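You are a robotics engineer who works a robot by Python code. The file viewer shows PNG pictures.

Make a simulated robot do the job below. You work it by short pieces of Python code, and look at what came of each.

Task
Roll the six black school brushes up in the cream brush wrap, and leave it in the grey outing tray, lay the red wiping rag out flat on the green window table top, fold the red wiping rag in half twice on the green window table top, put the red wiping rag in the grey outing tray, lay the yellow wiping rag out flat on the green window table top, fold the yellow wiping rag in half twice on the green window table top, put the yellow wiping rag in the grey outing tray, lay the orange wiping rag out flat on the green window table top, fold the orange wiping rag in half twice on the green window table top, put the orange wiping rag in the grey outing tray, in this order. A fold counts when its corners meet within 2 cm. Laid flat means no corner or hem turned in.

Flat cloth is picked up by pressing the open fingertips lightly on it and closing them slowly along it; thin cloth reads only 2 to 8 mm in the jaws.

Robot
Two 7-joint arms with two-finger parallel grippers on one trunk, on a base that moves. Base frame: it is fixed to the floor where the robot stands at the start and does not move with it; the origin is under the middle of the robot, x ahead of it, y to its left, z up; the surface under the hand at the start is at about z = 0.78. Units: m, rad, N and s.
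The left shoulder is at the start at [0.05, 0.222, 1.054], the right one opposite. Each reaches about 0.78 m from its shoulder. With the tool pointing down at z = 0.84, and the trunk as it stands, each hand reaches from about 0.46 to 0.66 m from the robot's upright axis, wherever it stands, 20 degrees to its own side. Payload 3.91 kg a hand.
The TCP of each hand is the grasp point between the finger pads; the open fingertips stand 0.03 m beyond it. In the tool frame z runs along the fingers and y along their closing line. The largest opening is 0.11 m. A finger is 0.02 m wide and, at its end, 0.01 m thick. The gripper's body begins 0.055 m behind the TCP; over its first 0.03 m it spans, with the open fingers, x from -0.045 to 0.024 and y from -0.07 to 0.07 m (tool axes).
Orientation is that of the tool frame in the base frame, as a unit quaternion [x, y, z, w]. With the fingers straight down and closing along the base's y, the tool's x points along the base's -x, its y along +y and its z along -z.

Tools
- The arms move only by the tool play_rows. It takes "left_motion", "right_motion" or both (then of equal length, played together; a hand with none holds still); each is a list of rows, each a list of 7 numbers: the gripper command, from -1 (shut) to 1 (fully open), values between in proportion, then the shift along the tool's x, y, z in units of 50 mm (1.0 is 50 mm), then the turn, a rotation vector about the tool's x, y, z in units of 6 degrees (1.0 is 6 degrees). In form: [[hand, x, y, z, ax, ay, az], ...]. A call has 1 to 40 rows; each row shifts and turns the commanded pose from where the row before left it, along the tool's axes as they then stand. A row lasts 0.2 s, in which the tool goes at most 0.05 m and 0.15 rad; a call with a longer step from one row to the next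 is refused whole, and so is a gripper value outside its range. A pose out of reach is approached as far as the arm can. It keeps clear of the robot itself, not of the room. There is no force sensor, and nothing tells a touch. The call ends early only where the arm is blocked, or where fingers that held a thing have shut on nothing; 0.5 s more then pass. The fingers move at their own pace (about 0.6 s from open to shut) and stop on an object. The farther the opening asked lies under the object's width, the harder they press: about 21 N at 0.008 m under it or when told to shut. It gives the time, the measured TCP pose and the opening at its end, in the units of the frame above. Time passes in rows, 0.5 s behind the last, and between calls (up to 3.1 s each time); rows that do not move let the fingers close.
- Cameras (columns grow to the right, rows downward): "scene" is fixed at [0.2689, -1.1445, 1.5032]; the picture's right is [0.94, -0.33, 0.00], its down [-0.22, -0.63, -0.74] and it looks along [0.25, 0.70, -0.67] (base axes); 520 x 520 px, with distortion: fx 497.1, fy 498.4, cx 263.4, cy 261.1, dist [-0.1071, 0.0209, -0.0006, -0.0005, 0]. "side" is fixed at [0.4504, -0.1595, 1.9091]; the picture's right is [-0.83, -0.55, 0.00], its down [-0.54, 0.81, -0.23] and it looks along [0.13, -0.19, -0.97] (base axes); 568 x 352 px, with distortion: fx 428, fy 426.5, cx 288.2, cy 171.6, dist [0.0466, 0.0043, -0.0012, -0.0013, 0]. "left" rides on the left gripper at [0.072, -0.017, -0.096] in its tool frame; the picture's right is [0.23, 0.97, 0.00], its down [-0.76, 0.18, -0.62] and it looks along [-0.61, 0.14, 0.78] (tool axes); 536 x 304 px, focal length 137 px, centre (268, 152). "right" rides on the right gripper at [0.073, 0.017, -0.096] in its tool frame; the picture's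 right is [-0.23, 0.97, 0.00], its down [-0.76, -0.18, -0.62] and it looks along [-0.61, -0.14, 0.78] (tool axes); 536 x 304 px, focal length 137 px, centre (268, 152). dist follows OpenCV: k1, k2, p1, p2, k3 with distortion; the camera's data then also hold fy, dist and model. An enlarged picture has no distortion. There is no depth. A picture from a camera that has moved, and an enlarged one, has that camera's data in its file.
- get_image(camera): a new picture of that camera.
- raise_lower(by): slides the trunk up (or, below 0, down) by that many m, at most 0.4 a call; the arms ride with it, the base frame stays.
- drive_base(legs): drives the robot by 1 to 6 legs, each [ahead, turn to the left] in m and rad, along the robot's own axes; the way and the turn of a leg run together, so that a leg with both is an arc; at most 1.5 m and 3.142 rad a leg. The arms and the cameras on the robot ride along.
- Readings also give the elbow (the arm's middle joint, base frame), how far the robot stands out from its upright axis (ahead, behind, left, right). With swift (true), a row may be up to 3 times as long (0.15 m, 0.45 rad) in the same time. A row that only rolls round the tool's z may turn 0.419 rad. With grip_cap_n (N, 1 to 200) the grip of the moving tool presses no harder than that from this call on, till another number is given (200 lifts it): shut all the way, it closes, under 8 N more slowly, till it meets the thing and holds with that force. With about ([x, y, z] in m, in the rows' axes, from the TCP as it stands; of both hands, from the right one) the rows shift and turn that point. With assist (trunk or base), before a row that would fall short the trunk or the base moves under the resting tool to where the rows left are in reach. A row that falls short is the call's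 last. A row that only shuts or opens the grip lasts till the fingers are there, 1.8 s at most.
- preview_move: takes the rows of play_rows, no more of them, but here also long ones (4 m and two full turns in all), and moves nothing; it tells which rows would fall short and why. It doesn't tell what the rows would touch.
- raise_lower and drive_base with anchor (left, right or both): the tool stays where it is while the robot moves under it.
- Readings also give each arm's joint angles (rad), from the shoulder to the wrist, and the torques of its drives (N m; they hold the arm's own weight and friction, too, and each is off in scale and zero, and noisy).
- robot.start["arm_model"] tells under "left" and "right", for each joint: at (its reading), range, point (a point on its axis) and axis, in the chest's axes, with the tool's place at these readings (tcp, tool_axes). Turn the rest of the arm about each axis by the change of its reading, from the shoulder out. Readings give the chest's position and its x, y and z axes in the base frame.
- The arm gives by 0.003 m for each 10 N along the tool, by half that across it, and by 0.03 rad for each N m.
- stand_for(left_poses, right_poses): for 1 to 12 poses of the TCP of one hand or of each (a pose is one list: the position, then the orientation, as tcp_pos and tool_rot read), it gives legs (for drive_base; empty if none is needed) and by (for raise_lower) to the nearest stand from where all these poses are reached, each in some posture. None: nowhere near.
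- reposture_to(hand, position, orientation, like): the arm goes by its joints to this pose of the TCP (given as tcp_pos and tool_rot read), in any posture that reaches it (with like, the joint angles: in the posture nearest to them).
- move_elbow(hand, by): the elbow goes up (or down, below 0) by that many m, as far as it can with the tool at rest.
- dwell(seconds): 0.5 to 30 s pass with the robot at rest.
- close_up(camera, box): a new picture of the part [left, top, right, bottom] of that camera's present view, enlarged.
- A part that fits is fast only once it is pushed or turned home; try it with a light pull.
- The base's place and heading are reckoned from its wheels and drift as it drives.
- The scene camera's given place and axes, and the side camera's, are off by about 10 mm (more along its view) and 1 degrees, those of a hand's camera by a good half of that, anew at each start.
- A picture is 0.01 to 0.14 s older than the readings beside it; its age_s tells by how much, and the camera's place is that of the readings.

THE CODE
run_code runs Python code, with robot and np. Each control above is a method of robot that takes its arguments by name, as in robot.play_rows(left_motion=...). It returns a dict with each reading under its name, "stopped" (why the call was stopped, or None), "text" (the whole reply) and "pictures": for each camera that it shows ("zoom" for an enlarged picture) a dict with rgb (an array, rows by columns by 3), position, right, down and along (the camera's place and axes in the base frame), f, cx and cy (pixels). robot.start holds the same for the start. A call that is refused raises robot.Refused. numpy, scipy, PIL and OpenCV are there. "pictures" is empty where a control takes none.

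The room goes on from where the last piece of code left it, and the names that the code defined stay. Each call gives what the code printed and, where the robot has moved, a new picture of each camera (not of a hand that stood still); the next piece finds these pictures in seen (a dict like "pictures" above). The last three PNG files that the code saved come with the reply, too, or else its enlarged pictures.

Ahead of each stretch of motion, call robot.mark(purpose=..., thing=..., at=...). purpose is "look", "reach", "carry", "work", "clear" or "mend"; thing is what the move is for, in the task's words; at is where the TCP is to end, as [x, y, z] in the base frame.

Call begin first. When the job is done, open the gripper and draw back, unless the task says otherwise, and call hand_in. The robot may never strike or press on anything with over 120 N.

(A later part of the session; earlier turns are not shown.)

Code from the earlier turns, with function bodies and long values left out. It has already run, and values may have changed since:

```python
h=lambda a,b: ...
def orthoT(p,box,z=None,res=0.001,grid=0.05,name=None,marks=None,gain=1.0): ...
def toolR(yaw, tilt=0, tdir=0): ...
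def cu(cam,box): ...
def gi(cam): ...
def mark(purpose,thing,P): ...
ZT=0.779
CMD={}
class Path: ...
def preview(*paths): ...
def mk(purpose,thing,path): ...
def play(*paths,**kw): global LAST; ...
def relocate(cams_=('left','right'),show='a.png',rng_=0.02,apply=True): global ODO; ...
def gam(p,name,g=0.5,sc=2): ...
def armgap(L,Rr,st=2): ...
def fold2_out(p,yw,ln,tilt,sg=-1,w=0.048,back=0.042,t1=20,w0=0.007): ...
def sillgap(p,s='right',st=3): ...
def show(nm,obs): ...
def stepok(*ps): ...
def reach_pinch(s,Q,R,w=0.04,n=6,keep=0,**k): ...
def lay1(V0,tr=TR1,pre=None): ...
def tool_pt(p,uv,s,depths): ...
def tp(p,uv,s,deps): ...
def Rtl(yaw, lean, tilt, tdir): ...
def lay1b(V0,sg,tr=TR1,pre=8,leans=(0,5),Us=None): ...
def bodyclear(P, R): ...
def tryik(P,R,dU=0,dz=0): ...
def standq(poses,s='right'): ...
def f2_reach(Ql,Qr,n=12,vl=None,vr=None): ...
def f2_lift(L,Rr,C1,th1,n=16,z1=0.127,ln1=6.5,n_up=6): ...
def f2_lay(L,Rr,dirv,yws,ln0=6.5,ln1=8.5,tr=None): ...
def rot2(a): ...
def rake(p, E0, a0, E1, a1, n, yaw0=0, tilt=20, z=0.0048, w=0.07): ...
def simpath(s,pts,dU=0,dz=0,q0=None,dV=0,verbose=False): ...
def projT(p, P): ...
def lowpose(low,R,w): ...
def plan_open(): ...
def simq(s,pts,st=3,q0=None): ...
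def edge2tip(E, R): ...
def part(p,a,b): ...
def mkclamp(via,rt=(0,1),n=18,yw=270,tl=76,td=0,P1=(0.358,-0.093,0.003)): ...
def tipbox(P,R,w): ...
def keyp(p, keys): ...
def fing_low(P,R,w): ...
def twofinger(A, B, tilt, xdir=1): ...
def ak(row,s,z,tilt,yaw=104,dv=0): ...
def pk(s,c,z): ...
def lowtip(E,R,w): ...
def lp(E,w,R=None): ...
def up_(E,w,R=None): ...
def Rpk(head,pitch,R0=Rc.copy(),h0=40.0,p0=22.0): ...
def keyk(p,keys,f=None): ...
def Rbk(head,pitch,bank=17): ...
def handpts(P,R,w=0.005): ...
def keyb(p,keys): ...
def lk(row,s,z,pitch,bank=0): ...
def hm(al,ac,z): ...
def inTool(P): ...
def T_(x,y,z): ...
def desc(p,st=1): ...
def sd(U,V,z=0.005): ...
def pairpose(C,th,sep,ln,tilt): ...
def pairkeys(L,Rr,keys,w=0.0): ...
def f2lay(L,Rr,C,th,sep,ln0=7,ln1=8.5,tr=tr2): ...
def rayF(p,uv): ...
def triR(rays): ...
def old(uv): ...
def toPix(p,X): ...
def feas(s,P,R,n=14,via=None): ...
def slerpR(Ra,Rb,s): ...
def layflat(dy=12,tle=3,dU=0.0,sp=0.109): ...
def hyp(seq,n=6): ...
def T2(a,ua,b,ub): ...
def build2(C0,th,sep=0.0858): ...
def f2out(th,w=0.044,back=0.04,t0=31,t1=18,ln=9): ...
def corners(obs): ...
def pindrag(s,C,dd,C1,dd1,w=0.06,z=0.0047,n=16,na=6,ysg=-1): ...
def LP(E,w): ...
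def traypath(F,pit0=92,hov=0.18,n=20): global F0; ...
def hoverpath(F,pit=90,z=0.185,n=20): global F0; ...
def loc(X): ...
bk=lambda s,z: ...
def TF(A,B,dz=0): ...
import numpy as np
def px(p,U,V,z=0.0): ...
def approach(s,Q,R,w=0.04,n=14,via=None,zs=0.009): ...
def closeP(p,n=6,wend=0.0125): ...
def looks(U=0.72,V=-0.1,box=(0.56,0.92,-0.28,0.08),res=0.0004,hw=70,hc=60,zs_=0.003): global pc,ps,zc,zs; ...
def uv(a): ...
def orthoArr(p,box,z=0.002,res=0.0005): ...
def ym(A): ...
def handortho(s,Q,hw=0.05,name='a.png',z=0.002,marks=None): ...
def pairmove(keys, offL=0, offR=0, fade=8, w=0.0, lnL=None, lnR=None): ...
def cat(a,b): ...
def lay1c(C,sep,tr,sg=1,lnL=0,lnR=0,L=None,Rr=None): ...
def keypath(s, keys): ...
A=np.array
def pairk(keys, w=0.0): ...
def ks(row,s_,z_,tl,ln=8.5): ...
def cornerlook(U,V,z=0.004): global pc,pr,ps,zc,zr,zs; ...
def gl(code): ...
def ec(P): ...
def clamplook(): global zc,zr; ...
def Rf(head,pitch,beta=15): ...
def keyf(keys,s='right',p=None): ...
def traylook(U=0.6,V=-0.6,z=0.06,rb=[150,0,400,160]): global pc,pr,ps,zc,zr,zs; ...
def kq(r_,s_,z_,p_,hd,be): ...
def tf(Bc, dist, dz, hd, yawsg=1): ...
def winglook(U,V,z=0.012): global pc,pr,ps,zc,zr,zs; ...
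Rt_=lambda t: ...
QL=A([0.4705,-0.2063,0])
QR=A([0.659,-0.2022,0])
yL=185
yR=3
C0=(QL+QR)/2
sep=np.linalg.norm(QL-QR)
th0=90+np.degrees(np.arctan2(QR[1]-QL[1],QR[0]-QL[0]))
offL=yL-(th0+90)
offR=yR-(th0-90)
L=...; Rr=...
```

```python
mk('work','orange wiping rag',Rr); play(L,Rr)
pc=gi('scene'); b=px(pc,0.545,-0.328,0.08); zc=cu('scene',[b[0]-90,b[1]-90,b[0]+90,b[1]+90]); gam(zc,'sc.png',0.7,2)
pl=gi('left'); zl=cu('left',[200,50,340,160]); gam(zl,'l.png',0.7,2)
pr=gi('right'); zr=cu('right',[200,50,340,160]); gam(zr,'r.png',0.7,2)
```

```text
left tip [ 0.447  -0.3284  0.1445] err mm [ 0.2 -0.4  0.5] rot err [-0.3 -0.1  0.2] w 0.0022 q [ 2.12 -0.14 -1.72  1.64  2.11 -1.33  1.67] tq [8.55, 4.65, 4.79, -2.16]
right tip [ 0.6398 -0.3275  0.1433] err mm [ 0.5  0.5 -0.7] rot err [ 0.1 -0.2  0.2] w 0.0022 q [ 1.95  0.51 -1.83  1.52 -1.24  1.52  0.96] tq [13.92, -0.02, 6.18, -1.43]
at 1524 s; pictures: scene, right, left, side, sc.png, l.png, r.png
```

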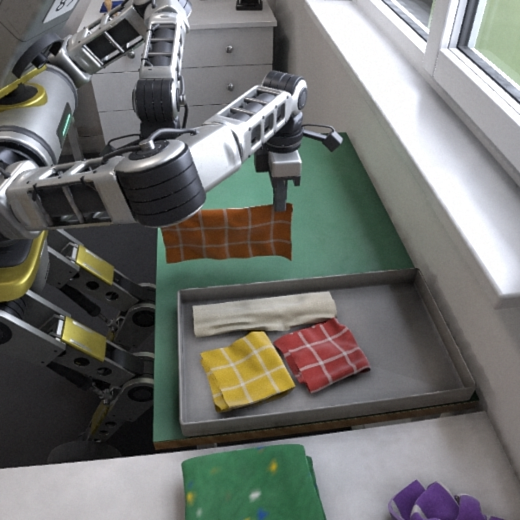

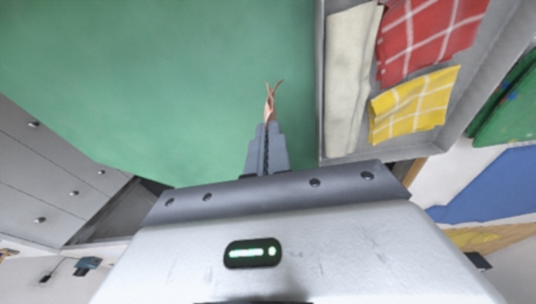

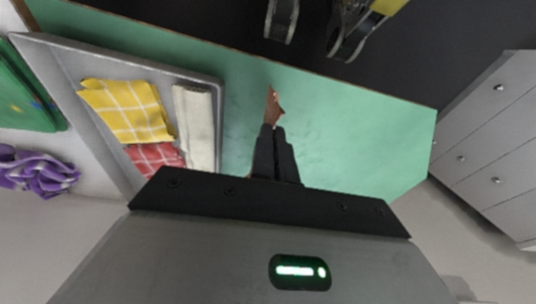

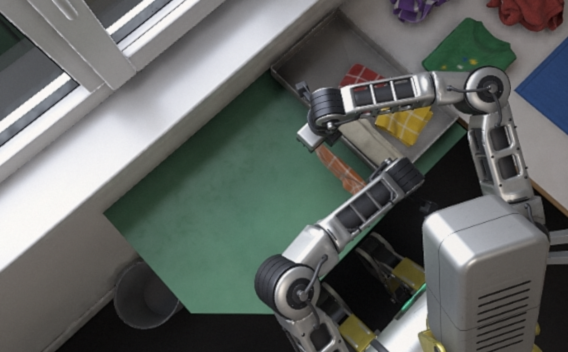

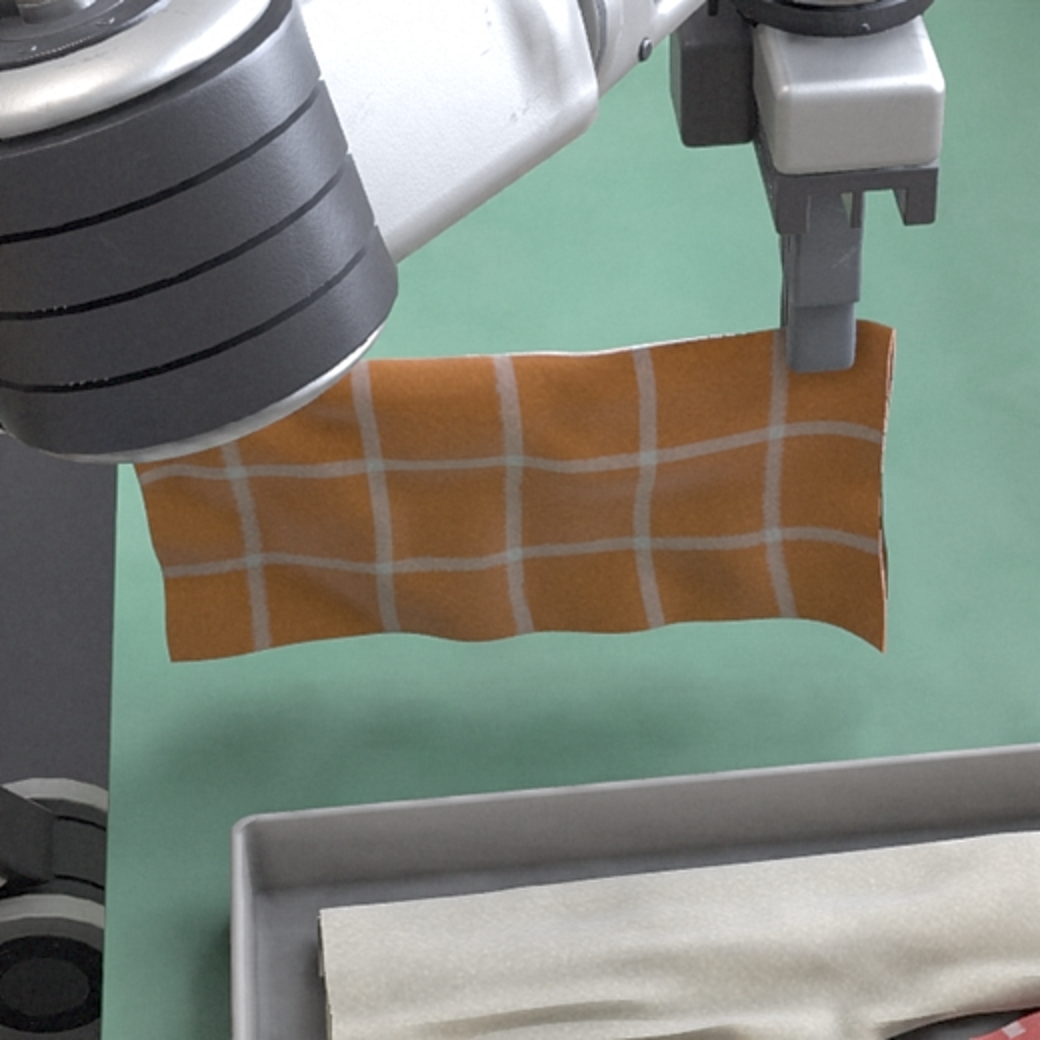

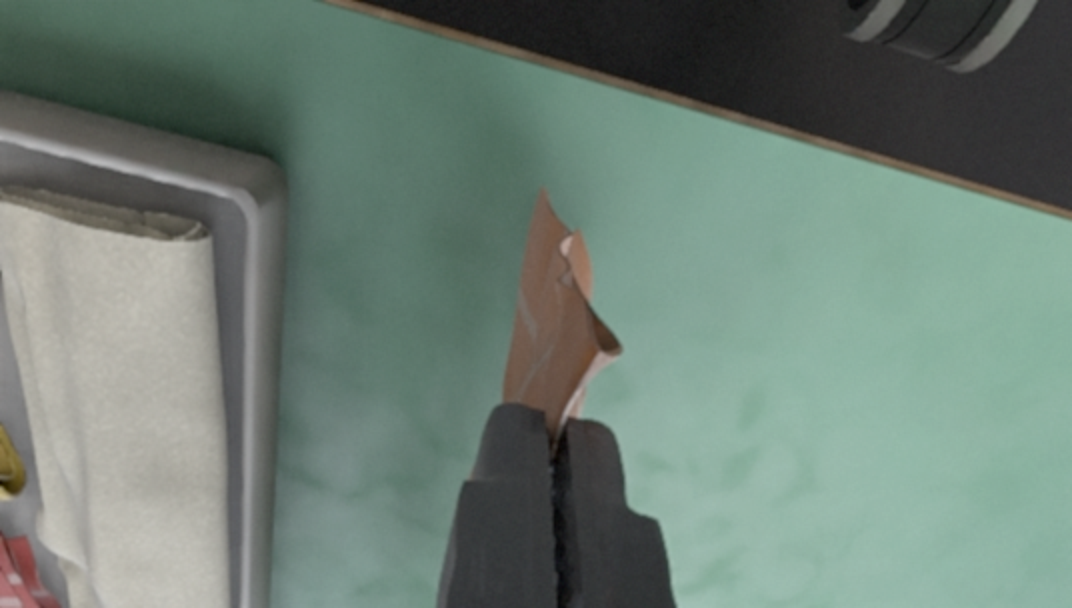

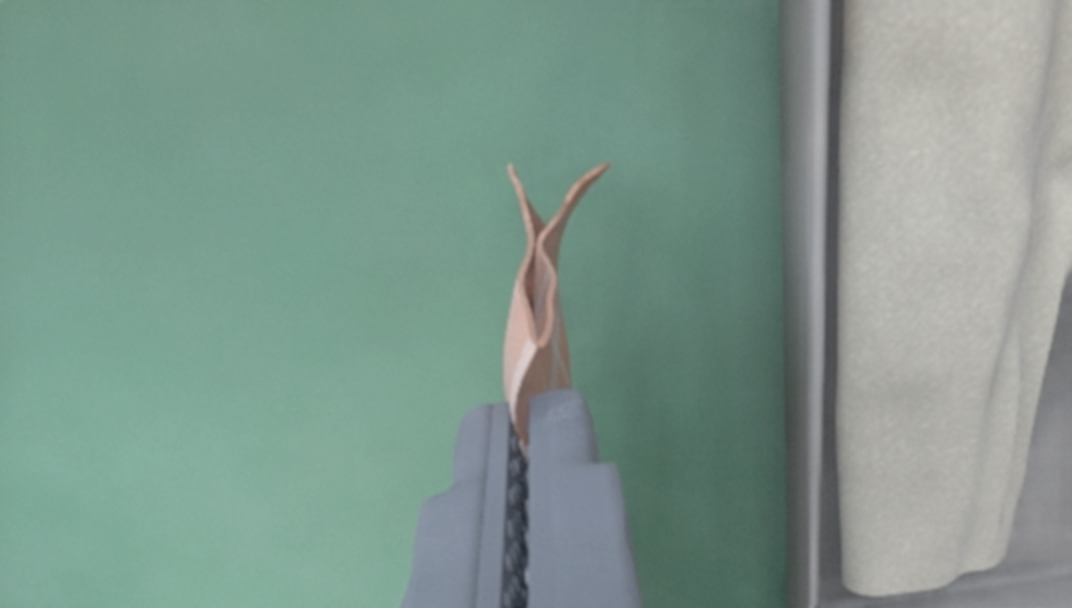

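```python
print(T2(zc,(884,652),zr,(608,165)), T2(zc,(171,661),zl,(544,187)))
def onV(p,u,V):
    o,d=rayF(p,h(*u)); return (o+d*(V-o[1])/d[1]).round(4)
for u in [(260,650),(390,632),(520,635),(655,627),(790,618)]: print(onV(zc,u,-0.33))
```

```text
(array([ 0.6632, -0.3546,  0.0327]), 0.7) (array([ 0.4233, -0.3313,  0.0334]), 0.6)
[ 0.4538 -0.33    0.0342]
[ 0.4979 -0.33    0.0375]
[ 0.5418 -0.33    0.0311]
[ 0.5883 -0.33    0.0296]
[ 0.6353 -0.33    0.0285]
at 1524 s; pictures: none, as the robot has not moved
```

```python
trO=[(0,0.139,0),(0.003,0.131,0),(0.011,0.122,0),(0.024,0.115,1),(0.039,0.110,2),(0.055,0.104,4),(0.07,0.097,6),(0.085,0.088,8),(0.099,0.077,11),(0.112,0.066,14),(0.124,0.055,17),(0.135,0.043,20),(0.146,0.031,22),(0.156,0.02,24),(0.163,0.013,25),(0.167,0.011,25)]
sp1=sep+0.004
L,Rr=lay1c((0.543,-0.328),sp1,trO,1,0,0)
stepok(L,Rr); armgap(L,Rr); r=preview(L,Rr)
if 'short' not in r['text']:
    mk('work','orange wiping rag',Rr); play(L,Rr)
    pc=gi('scene'); b=px(pc,0.545,-0.22,0.01); zc=cu('scene',[b[0]-65,b[1]-65,b[0]+65,b[1]+65]); gam(zc,'sc.png',0.7,2)
    pl=gi('left'); zl=cu('left',[130,30,340,170]); gam(zl,'l.png',0.7,2)
    pr=gi('right'); zr=cu('right',[220,30,430,170]); gam(zr,'r.png',0.7,2)
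```

```text
max step 0.052 0.019
(0, 71, (0.36)) (2, 73, (0.35)) (4, 78, (0.34)) (6, 83, (0.33)) (8, 87, (0.31)) (10, 88, (0.29)) (12, 87, (0.26)) (14, 83, (0.23)) (16, 74, (0.16))
[ 1.88  0.68 -2.16  2.35  1.43 -0.69  1.65] [ 1.54 -0.36 -1.84  0.69 -1.61  1.76  1.04]
16 rows: every row is in reach
left tip [ 0.4463 -0.1613  0.0113] err mm [-0.4 -0.3  0.3] rot err [0.1 0.2 0.1] w 0.0022 q [ 1.87  0.68 -2.15  2.35  1.43 -0.7   1.65] tq [9.18, -0.94, 4.81, 0.65]
right tip [ 0.6396 -0.1606  0.01  ] err mm [ 0.4  0.4 -1. ] rot err [-0.2 -0.1 -0.2] w 0.0022 q [ 1.61 -0.4  -2.04  0.68 -1.38  1.68  1.03] tq [14.51, 0.49, 3.19, -1.58]
at 1527 s; pictures: scene, right, left, side, sc.png, l.png, r.png
```

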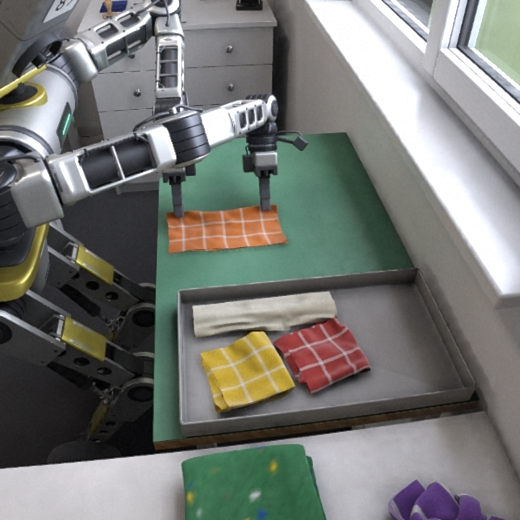

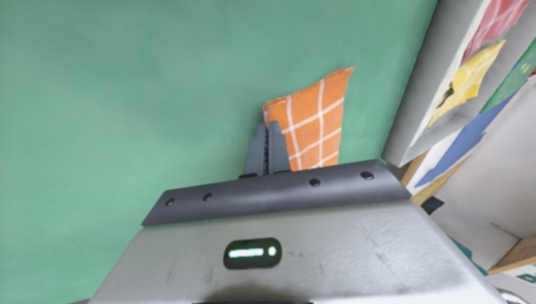

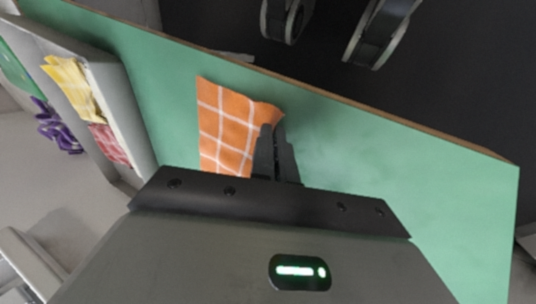

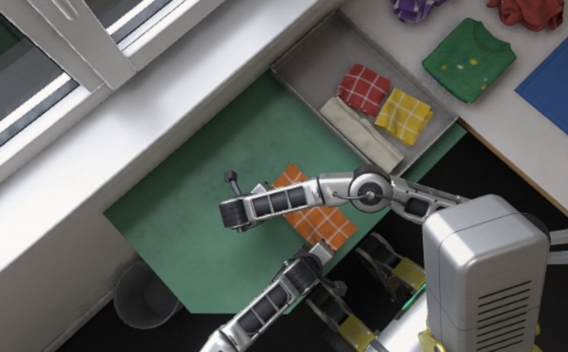

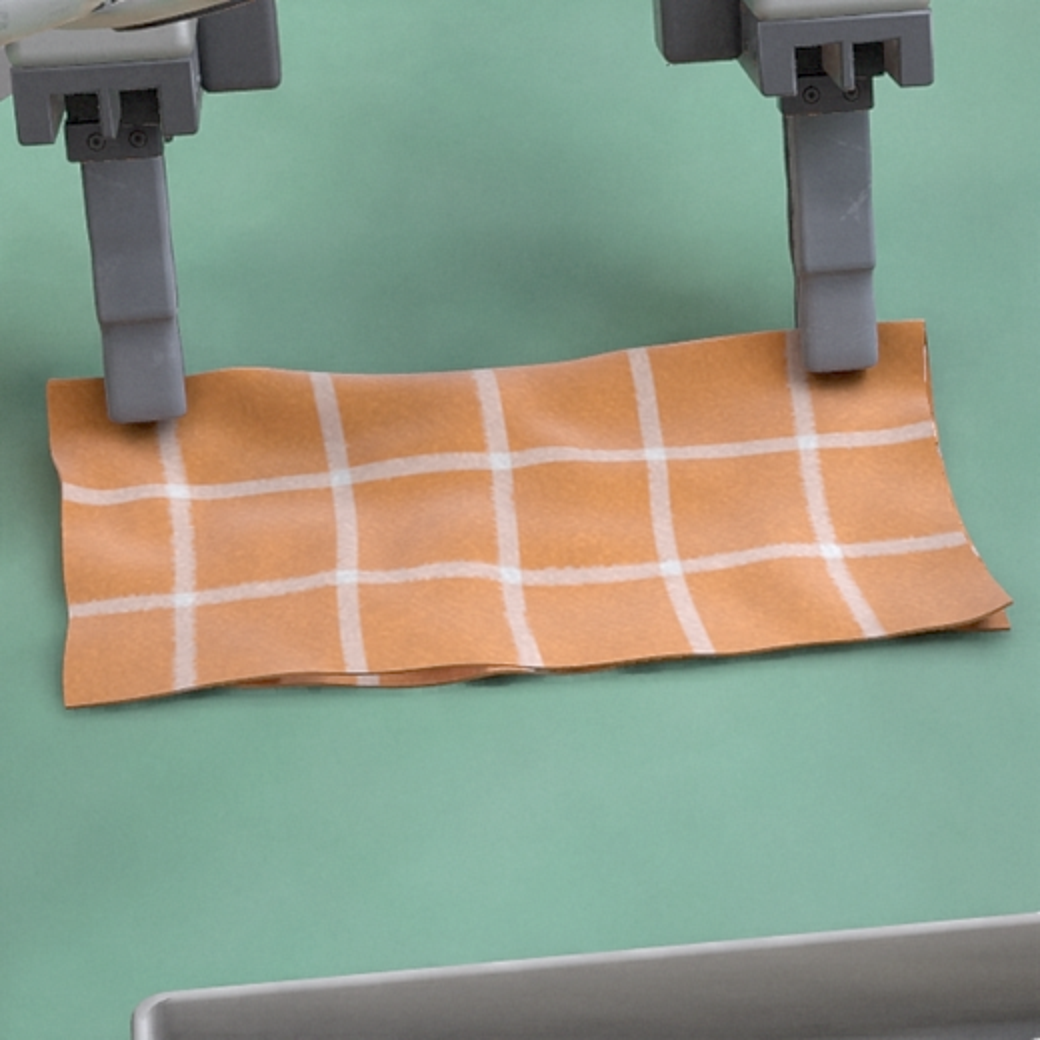

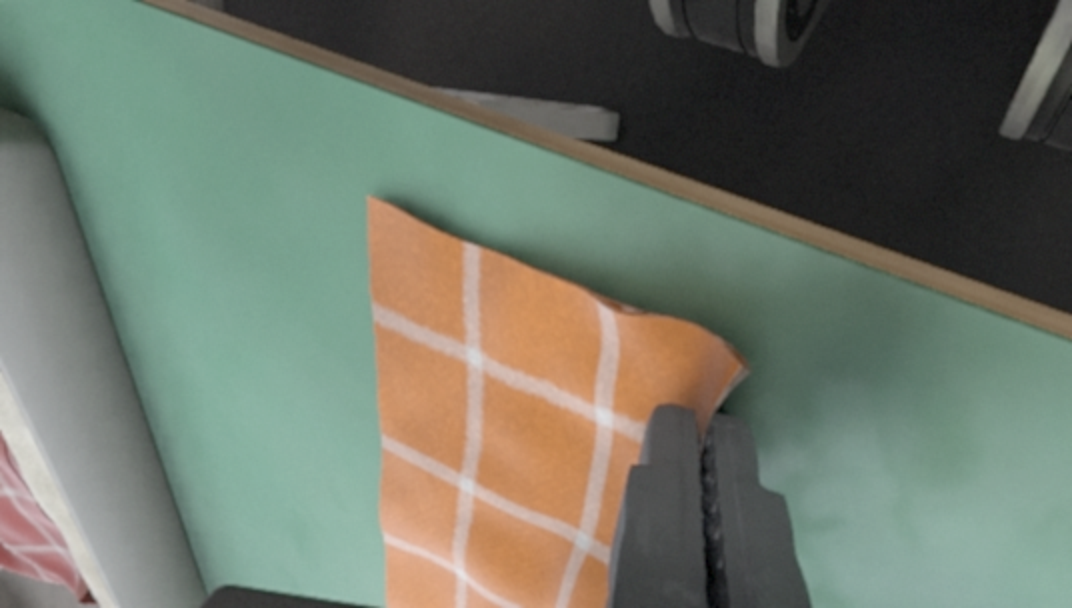

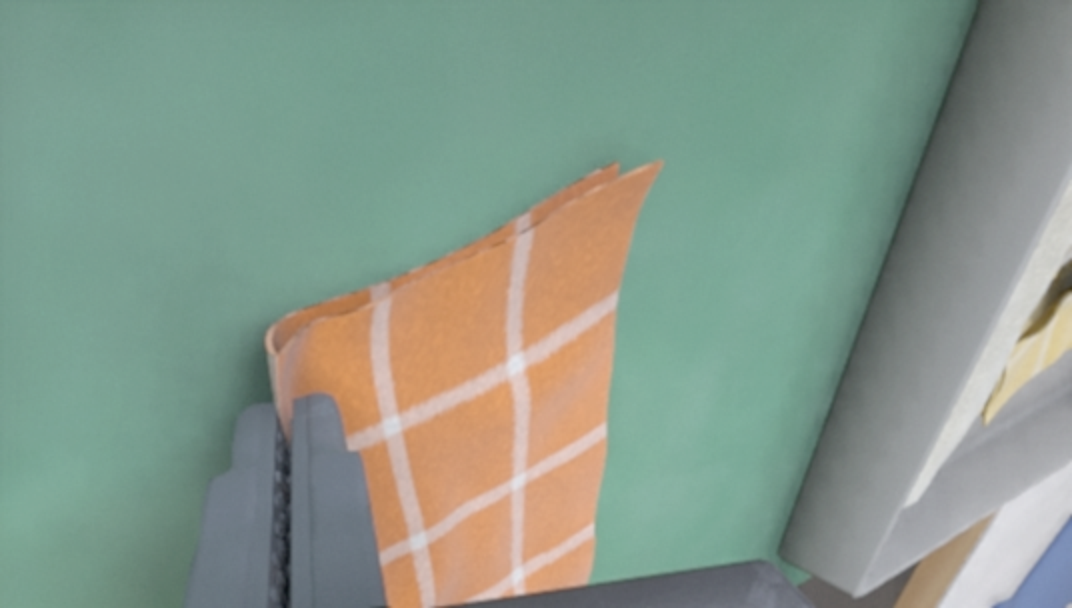

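```python
L=fold2_out(Path('left'),180,0,25,sg=1,w=0.04,back=0.03); Rr=fold2_out(Path('right'),0,0,25,sg=1,w=0.04,back=0.03)
stepok(L,Rr); r=preview(L,Rr)
if 'short' not in r['text']:
    mk('clear','orange wiping rag',Rr); play(L,Rr)
    pc=gi('scene'); b=px(pc,0.545,-0.22,0.01); zc=cu('scene',[b[0]-65,b[1]-65,b[0]+65,b[1]+65]); gam(zc,'sc.png',0.7,2)
    orthoT(zc,(0.40,0.70,-0.32,-0.12),z=ZT+0.004,res=0.0003,grid=0.02,name='o2.png',gain=1.1)
    pl=gi('left'); zl=cu('left',[150,50,290,140]); gam(zl,'l.png',0.7,2)
```

```text
max step 0.017 0.008
9 rows: every row is in reach
left tip [ 0.4465 -0.1456  0.0339] err mm [-0.2  0.4 -0. ] rot err [-0.1 -0.   0.2] w 0.0403 q [ 1.97  0.69 -2.12  2.37  1.56 -0.8   1.61] tq [8.73, -0.93, 4.41, -0.36]
right tip [ 0.6397 -0.1453  0.0332] err mm [ 0.4  0.7 -0.8] rot err [-0.3  0.2 -0.1] w 0.0403 q [ 1.67 -0.37 -1.98  0.71 -1.35  1.66  1.04] tq [13.83, 1.14, 3.32, -1.4]
at 1529 s; pictures: scene, right, left, side, sc.png, o2.png, l.png
```

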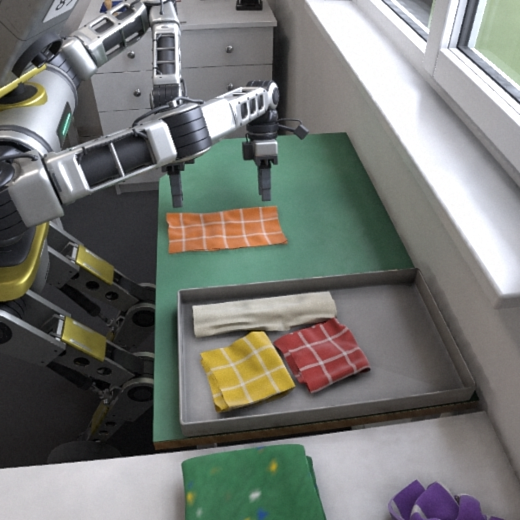

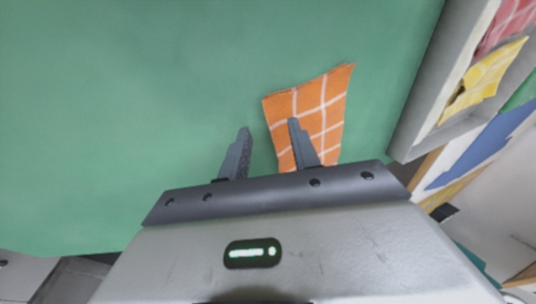

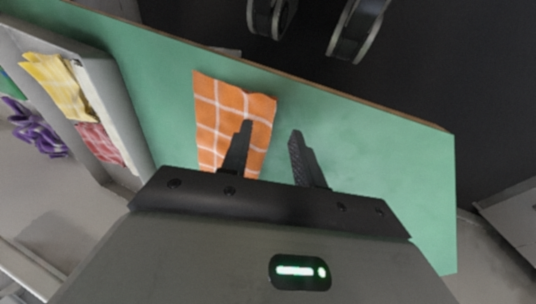

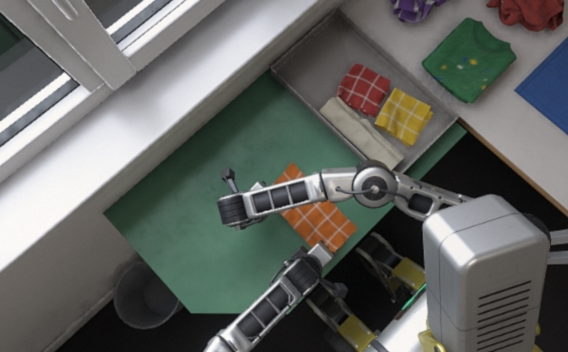

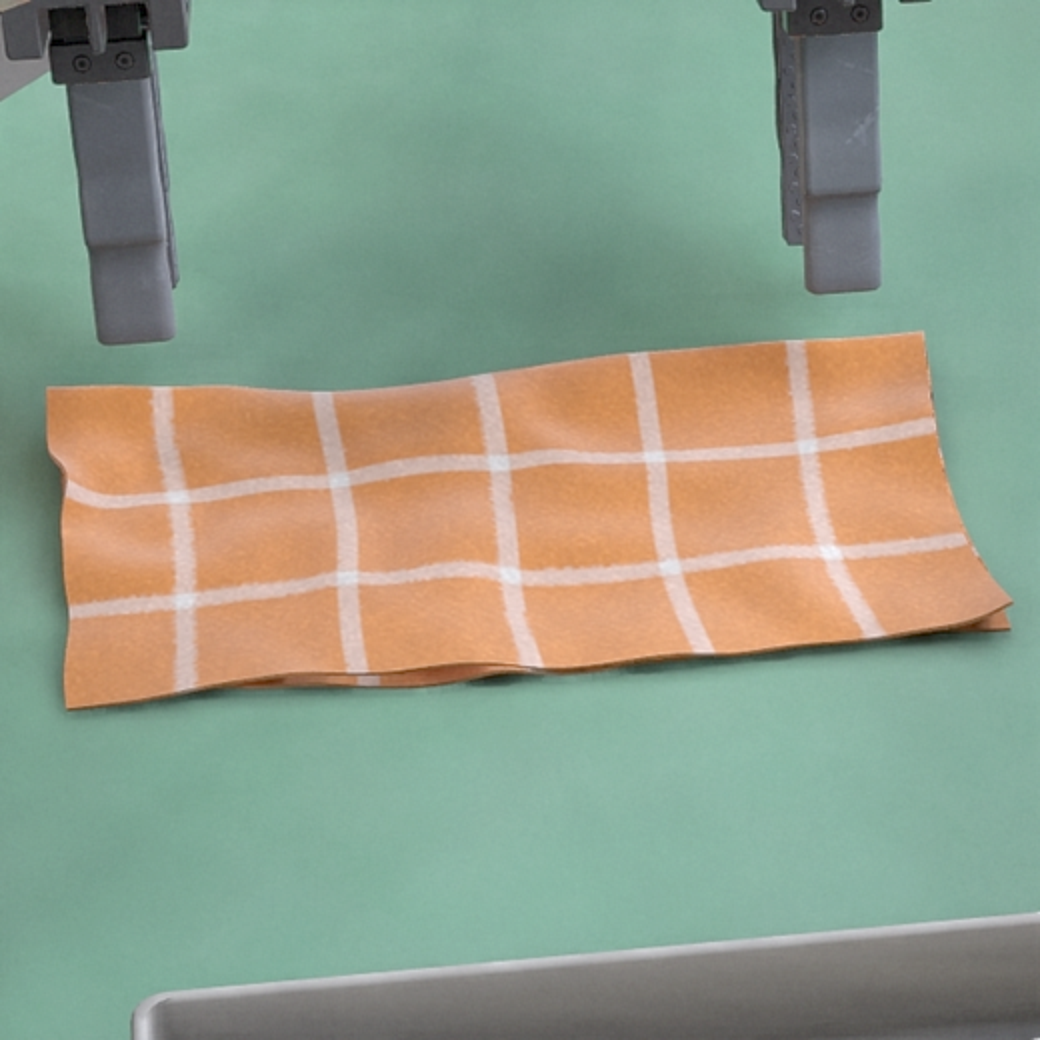

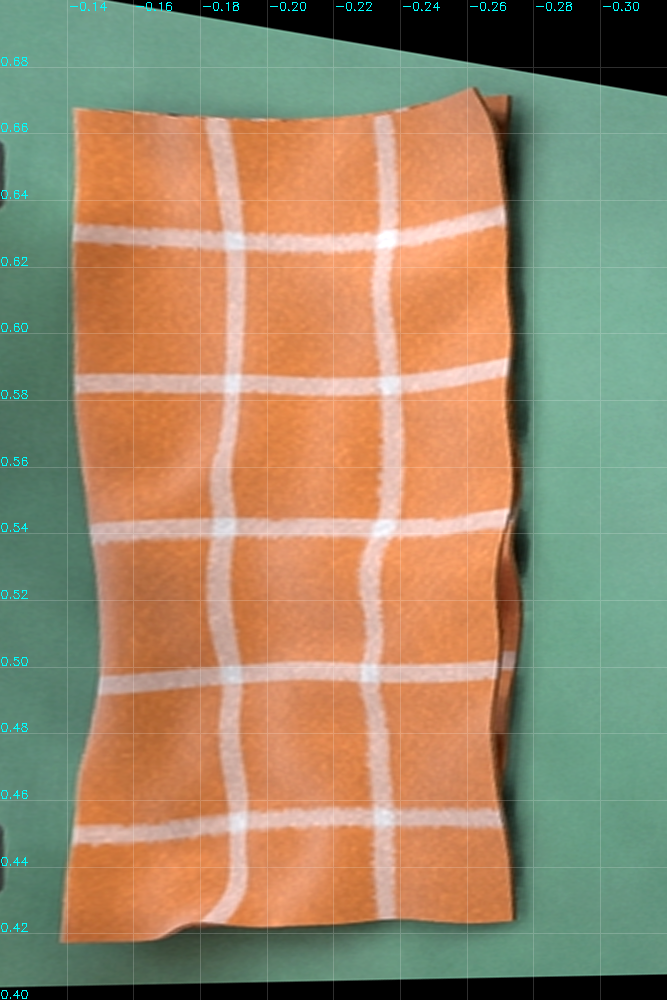

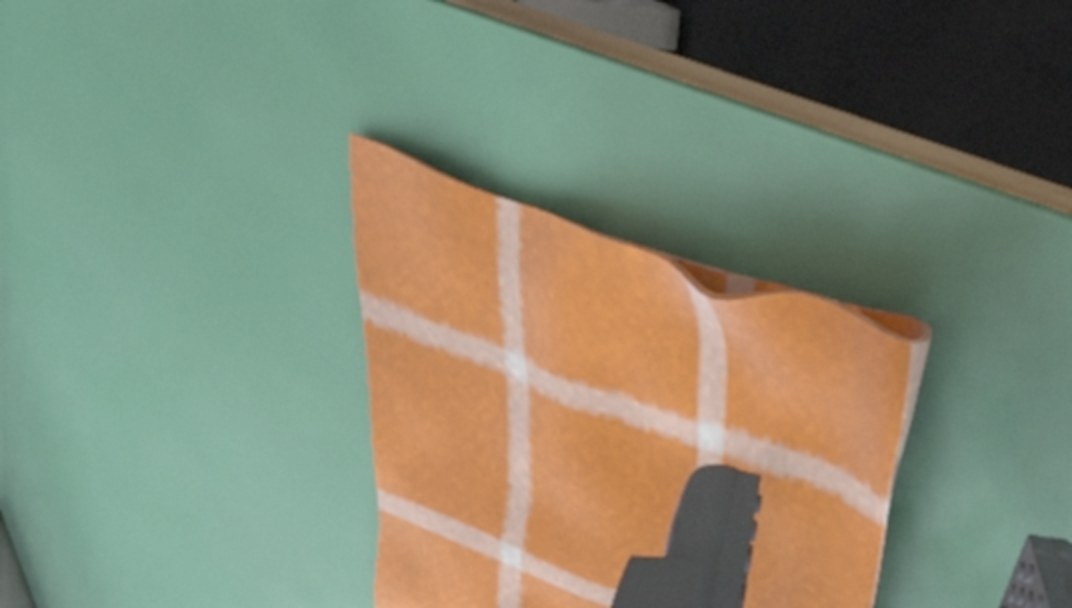

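```python
pr=gi('right'); zr=cu('right',[240,45,380,135]); gam(zr,'r.png',0.7,2)
print('near corner',T2(zc,(65,708),zl,(351,134)),'near end',T2(zc,(47,387),zl,(928,332)))
C2=A([0.543,-0.2105,0.022]); 
def pp(C,th,sp,ln,tl=0):
    (a,b),(c,d)=pairpose(A(C),th,sp,ln,tl); return a,b,c,d
k1=pp([0.543,-0.165,0.06],68,0.19,0); k2=pp([0.543,-0.20,0.055],28,0.15,3); k3=pp(C2,0.7,0.085,6)
L=keypath('left',[(4,k1[0],k1[1],0.044),(10,k2[0],k2[1],0.052),(16,k3[0],k3[1],0.052)])
Rr=keypath('right',[(4,k1[2],k1[3],0.044),(10,k2[2],k2[3],0.052),(16,k3[2],k3[3],0.052)])
stepok(L,Rr); armgap(L,Rr); r=preview(L,Rr)
```

```text
near corner (array([ 0.423 , -0.2711,  0.0018]), 0.2) near end (array([ 0.4178, -0.1513,  0.0137]), 1.0)
max step 0.129 0.02
(0, 80, (0.25)) (2, 95, (0.18)) (4, 93, (0.2)) (6, 85, (0.15)) (8, 73, (0.14)) (10, 63, (0.14)) (12, 49, (0.14)) (14, 30, (0.13)) (16, 7, (0.11))
[ 1.84  0.4  -1.99  1.9   1.74 -1.1  -0.16] [ 1.86  0.44 -2.02  1.91 -1.39  1.08  2.94]
16 rows: every row is in reach
at 1529 s; pictures: scene, side, r.png
```

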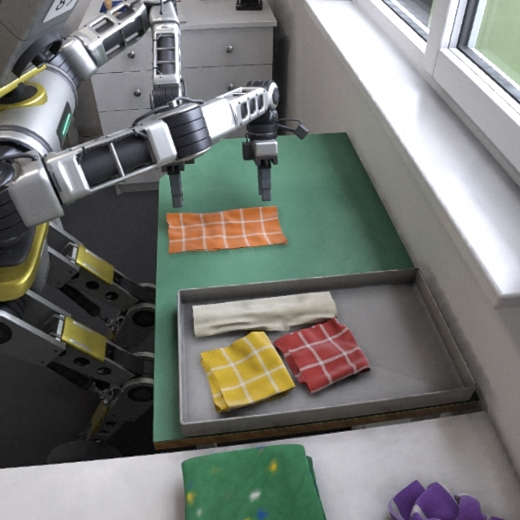

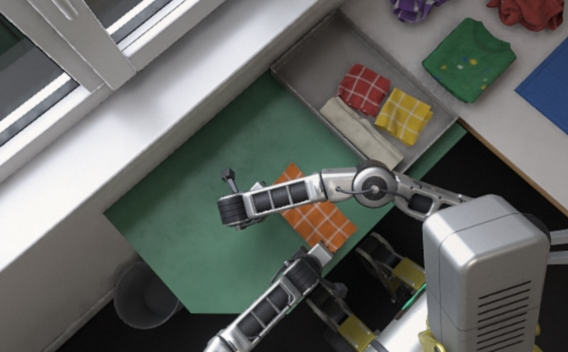

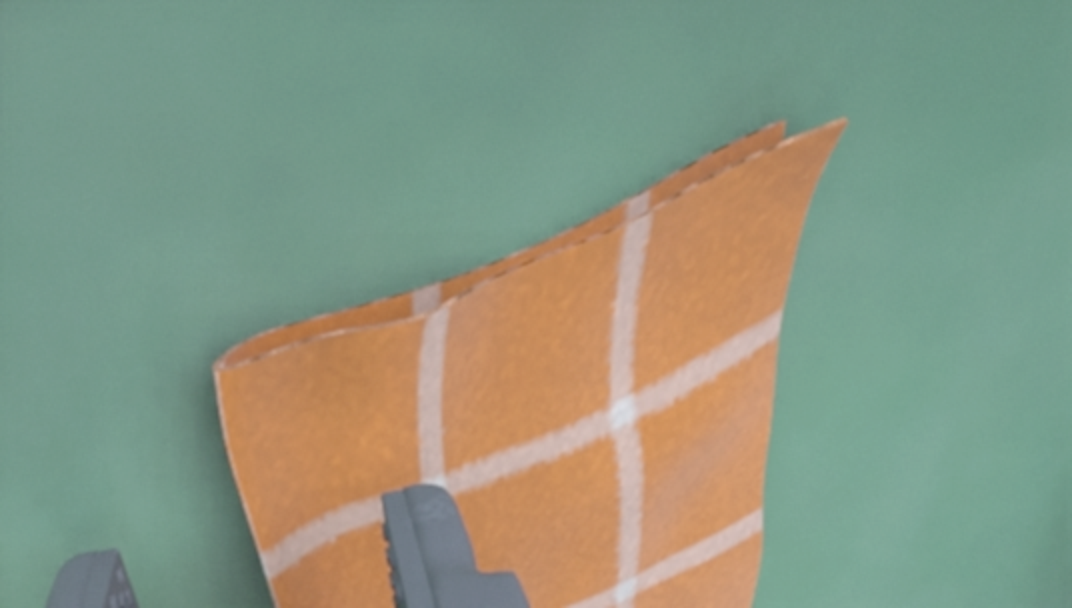

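```python
print('far top',T2(zc,(1011,602),zr,(846,119)),'far bot',T2(zc,(1008,629),zr,(784,122)),'far end',T2(zc,(923,333),zr,(217,368)))
mk('reach','orange wiping rag',Rr); play(L,Rr)
QL=CMD['left'][0]*[1,1,0]; QR=CMD['right'][0]*[1,1,0]
zl=handortho('left',QL,0.05,'l.png',0.005,marks=[QL]); zr=handortho('right',QR,0.05,'r.png',0.004,marks=[QR])
print(QL,QR)
```

```text
far top (array([ 0.6711, -0.2723,  0.0133]), 0.2) far bot (array([ 0.671 , -0.2701,  0.0018]), 0.3) far end (array([ 0.6659, -0.1517,  0.0108]), 0.0)
left tip [ 0.5431 -0.1684  0.0227] err mm [ 0.6 -0.4  0.7] rot err [-0.2  0.1 -0.1] w 0.0502 q [ 1.83  0.41 -1.98  1.89  1.73 -1.11 -0.16] tq [11.18, 0.94, 5.22, -0.3]
right tip [ 0.544  -0.2526  0.0206] err mm [ 0.5  0.3 -1.4] rot err [-0.1  0.1  0.2] w 0.0502 q [ 1.89  0.42 -2.05  1.91 -1.37  1.05  2.92] tq [12.23, 0.87, 5.89, -0.84]
[ 0.5425 -0.168   0.    ] [ 0.5435 -0.253   0.    ]
at 1533 s; pictures: scene, right, left, side, l.png, r.png
```

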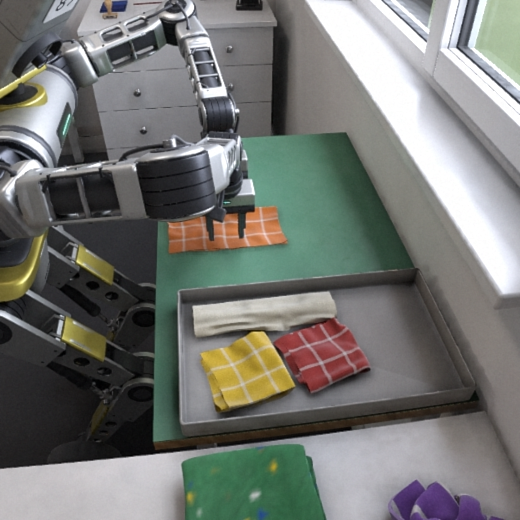

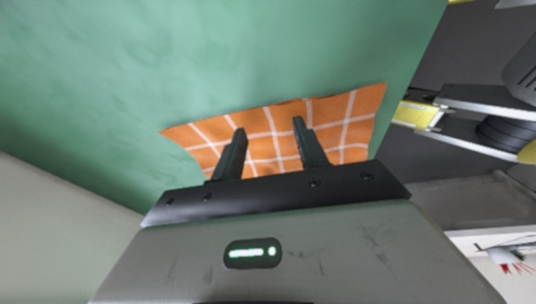

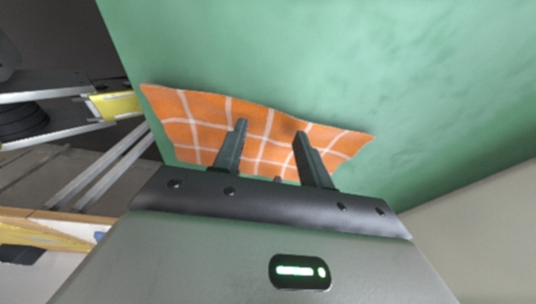

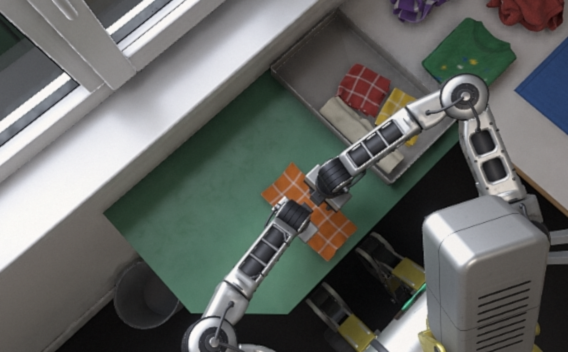

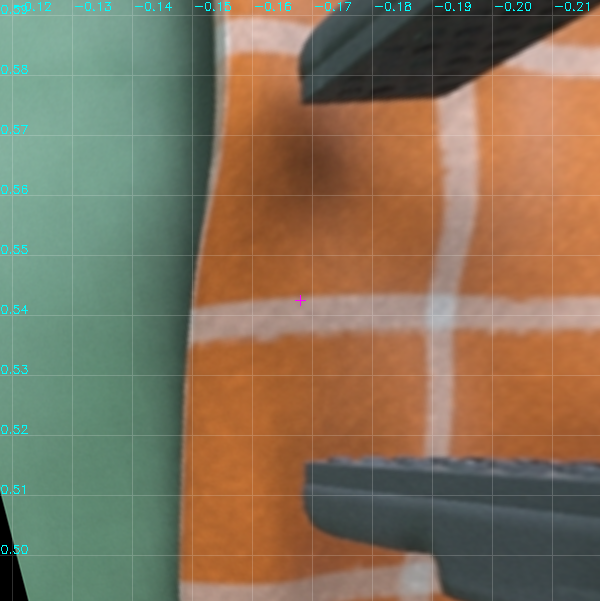

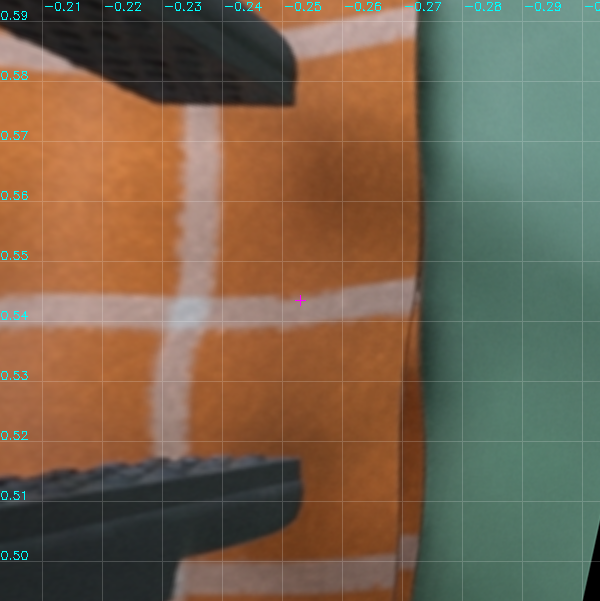

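```python
phi=1.4; Cc=A([0.5418,-0.2112,0]); a_,RL_,b_,RR_=pp(Cc,phi,0.085,6); print(a_,b_)
L=Path('left'); Rr=Path('right')
for p,Q,R,z0 in((L,a_,RL_,0.0012),(Rr,b_,RR_,0.0022)):
    p.add(Q+[0,0,0.013],R,0.052).add(Q+[0,0,0.0065],R,0.052).add(Q+[0,0,z0],R,0.052).add(Q+[0,0,z0],R,0.052); closeP(p,n=8,wend=0.0135)
mark('reach','orange wiping rag',b_+[0,0,ZT+0.03]); play(L,Rr)
pl=gi('left'); zl=cu('left',[200,70,340,160]); gam(zl,'l.png',0.7,2)
pr=gi('right'); zr=cu('right',[200,70,340,160]); gam(zr,'r.png',0.7,2)
```

```text
[ 0.5408 -0.1687  0.    ] [ 0.5428 -0.2537  0.    ]
left tip [ 0.5408 -0.1695  0.0038] err mm [ 0.1 -0.7  2.6] rot err [-0.2 -0.3  0. ] w 0.0081 q [ 1.81  0.39 -2.02  1.9   1.69 -1.06 -0.12] tq [8.85, -0.42, 3.49, -0.23]
right tip [ 0.543  -0.2527  0.0046] err mm [0.2 1.  2.4] rot err [-0.  -0.2  0. ] w 0.0087 q [ 1.86  0.41 -2.08  1.91 -1.41  1.02  2.93] tq [10.57, 0.12, 3.92, -0.31]
at 1542 s; pictures: scene, right, left, side, l.png, r.png
```

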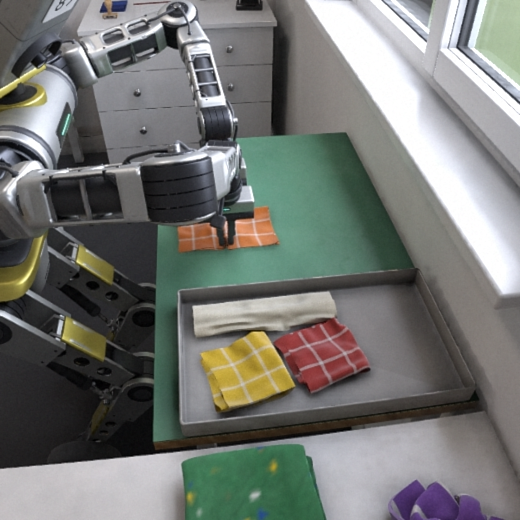

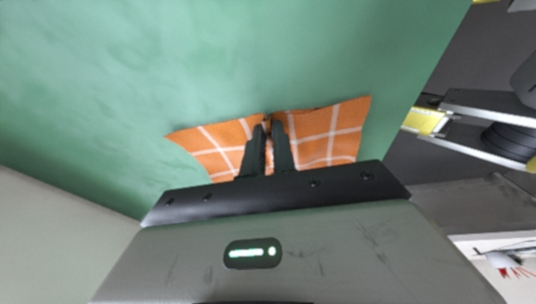

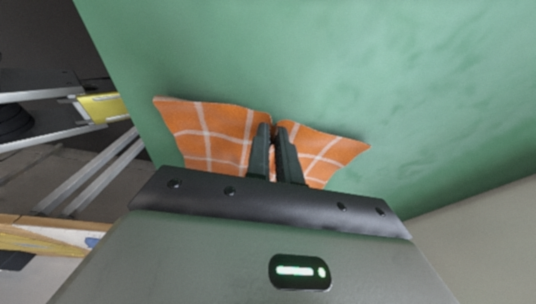

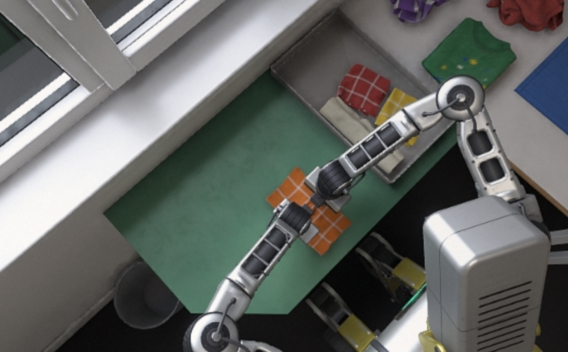

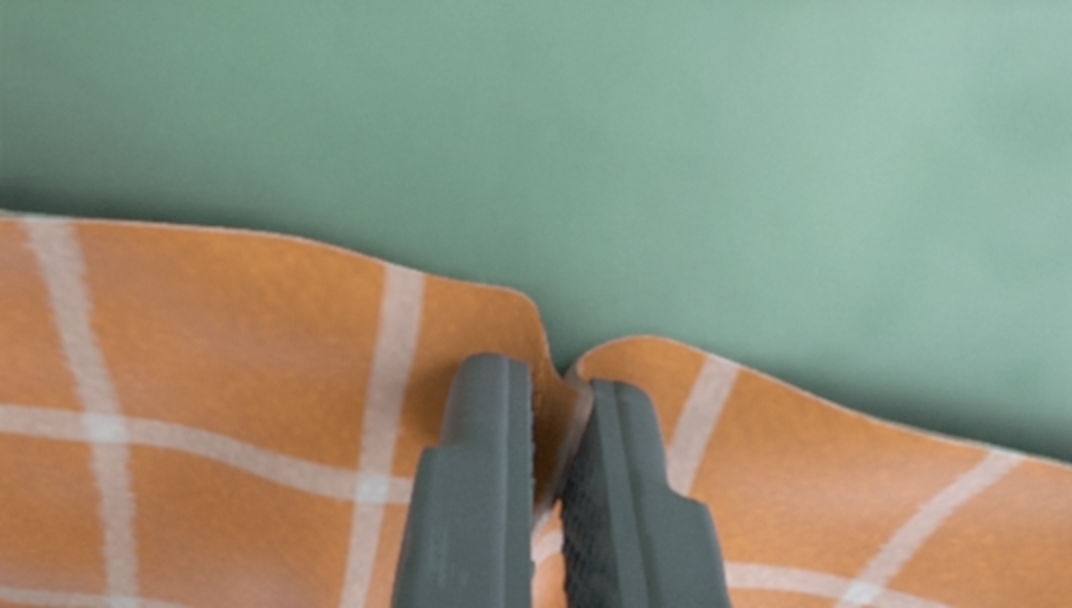

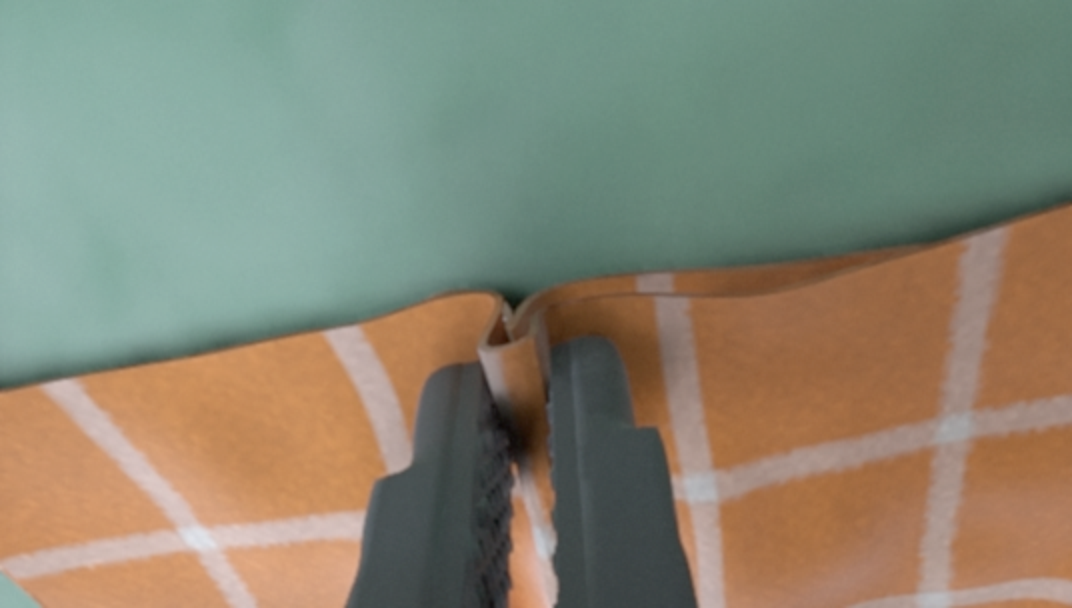

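```python
L,Rr=pairk([(0,Cc[0],Cc[1],0.0017,phi,0.085,6,0),(4,Cc[0],Cc[1],0.03,phi,0.085,6,0),(12,Cc[0]-0.003,Cc[1]-0.003,0.135,phi+1,0.085,6,0)])
stepok(L,Rr); r=preview(L,Rr)
if 'short' not in r['text']:
    mk('work','orange wiping rag',Rr); play(L,Rr)
    pl=gi('left'); zl=cu('left',[225,65,325,135]); gam(zl,'l.png',0.7,2)
    pr=gi('right'); zr=cu('right',[220,65,320,135]); gam(zr,'r.png',0.7,2)
    pc=gi('scene'); b=px(pc,0.54,-0.23,0.06); zc=cu('scene',[b[0]-40,b[1]-40,b[0]+40,b[1]+40]); gam(zc,'sc.png',0.7,2)
```

```text
max step 0.004 0.017
12 rows: every row is in reach
left tip [ 0.537  -0.1721  0.1355] err mm [-0.1 -0.4  0.5] rot err [-0.4  0.2  0.1] w 0.0077 q [ 2.04  0.44 -1.83  1.88  1.99 -1.3  -0.18] tq [10.33, 0.73, 4.85, -2.19]
right tip [ 0.541  -0.2564  0.1339] err mm [ 0.4  0.3 -1.1] rot err [0.3 0.  0.2] w 0.0068 q [ 2.07  0.49 -1.88  1.9  -1.13  1.28  2.82] tq [11.65, 0.27, 5.42, -1.99]
at 1546 s; pictures: scene, right, left, side, l.png, r.png, sc.png
```

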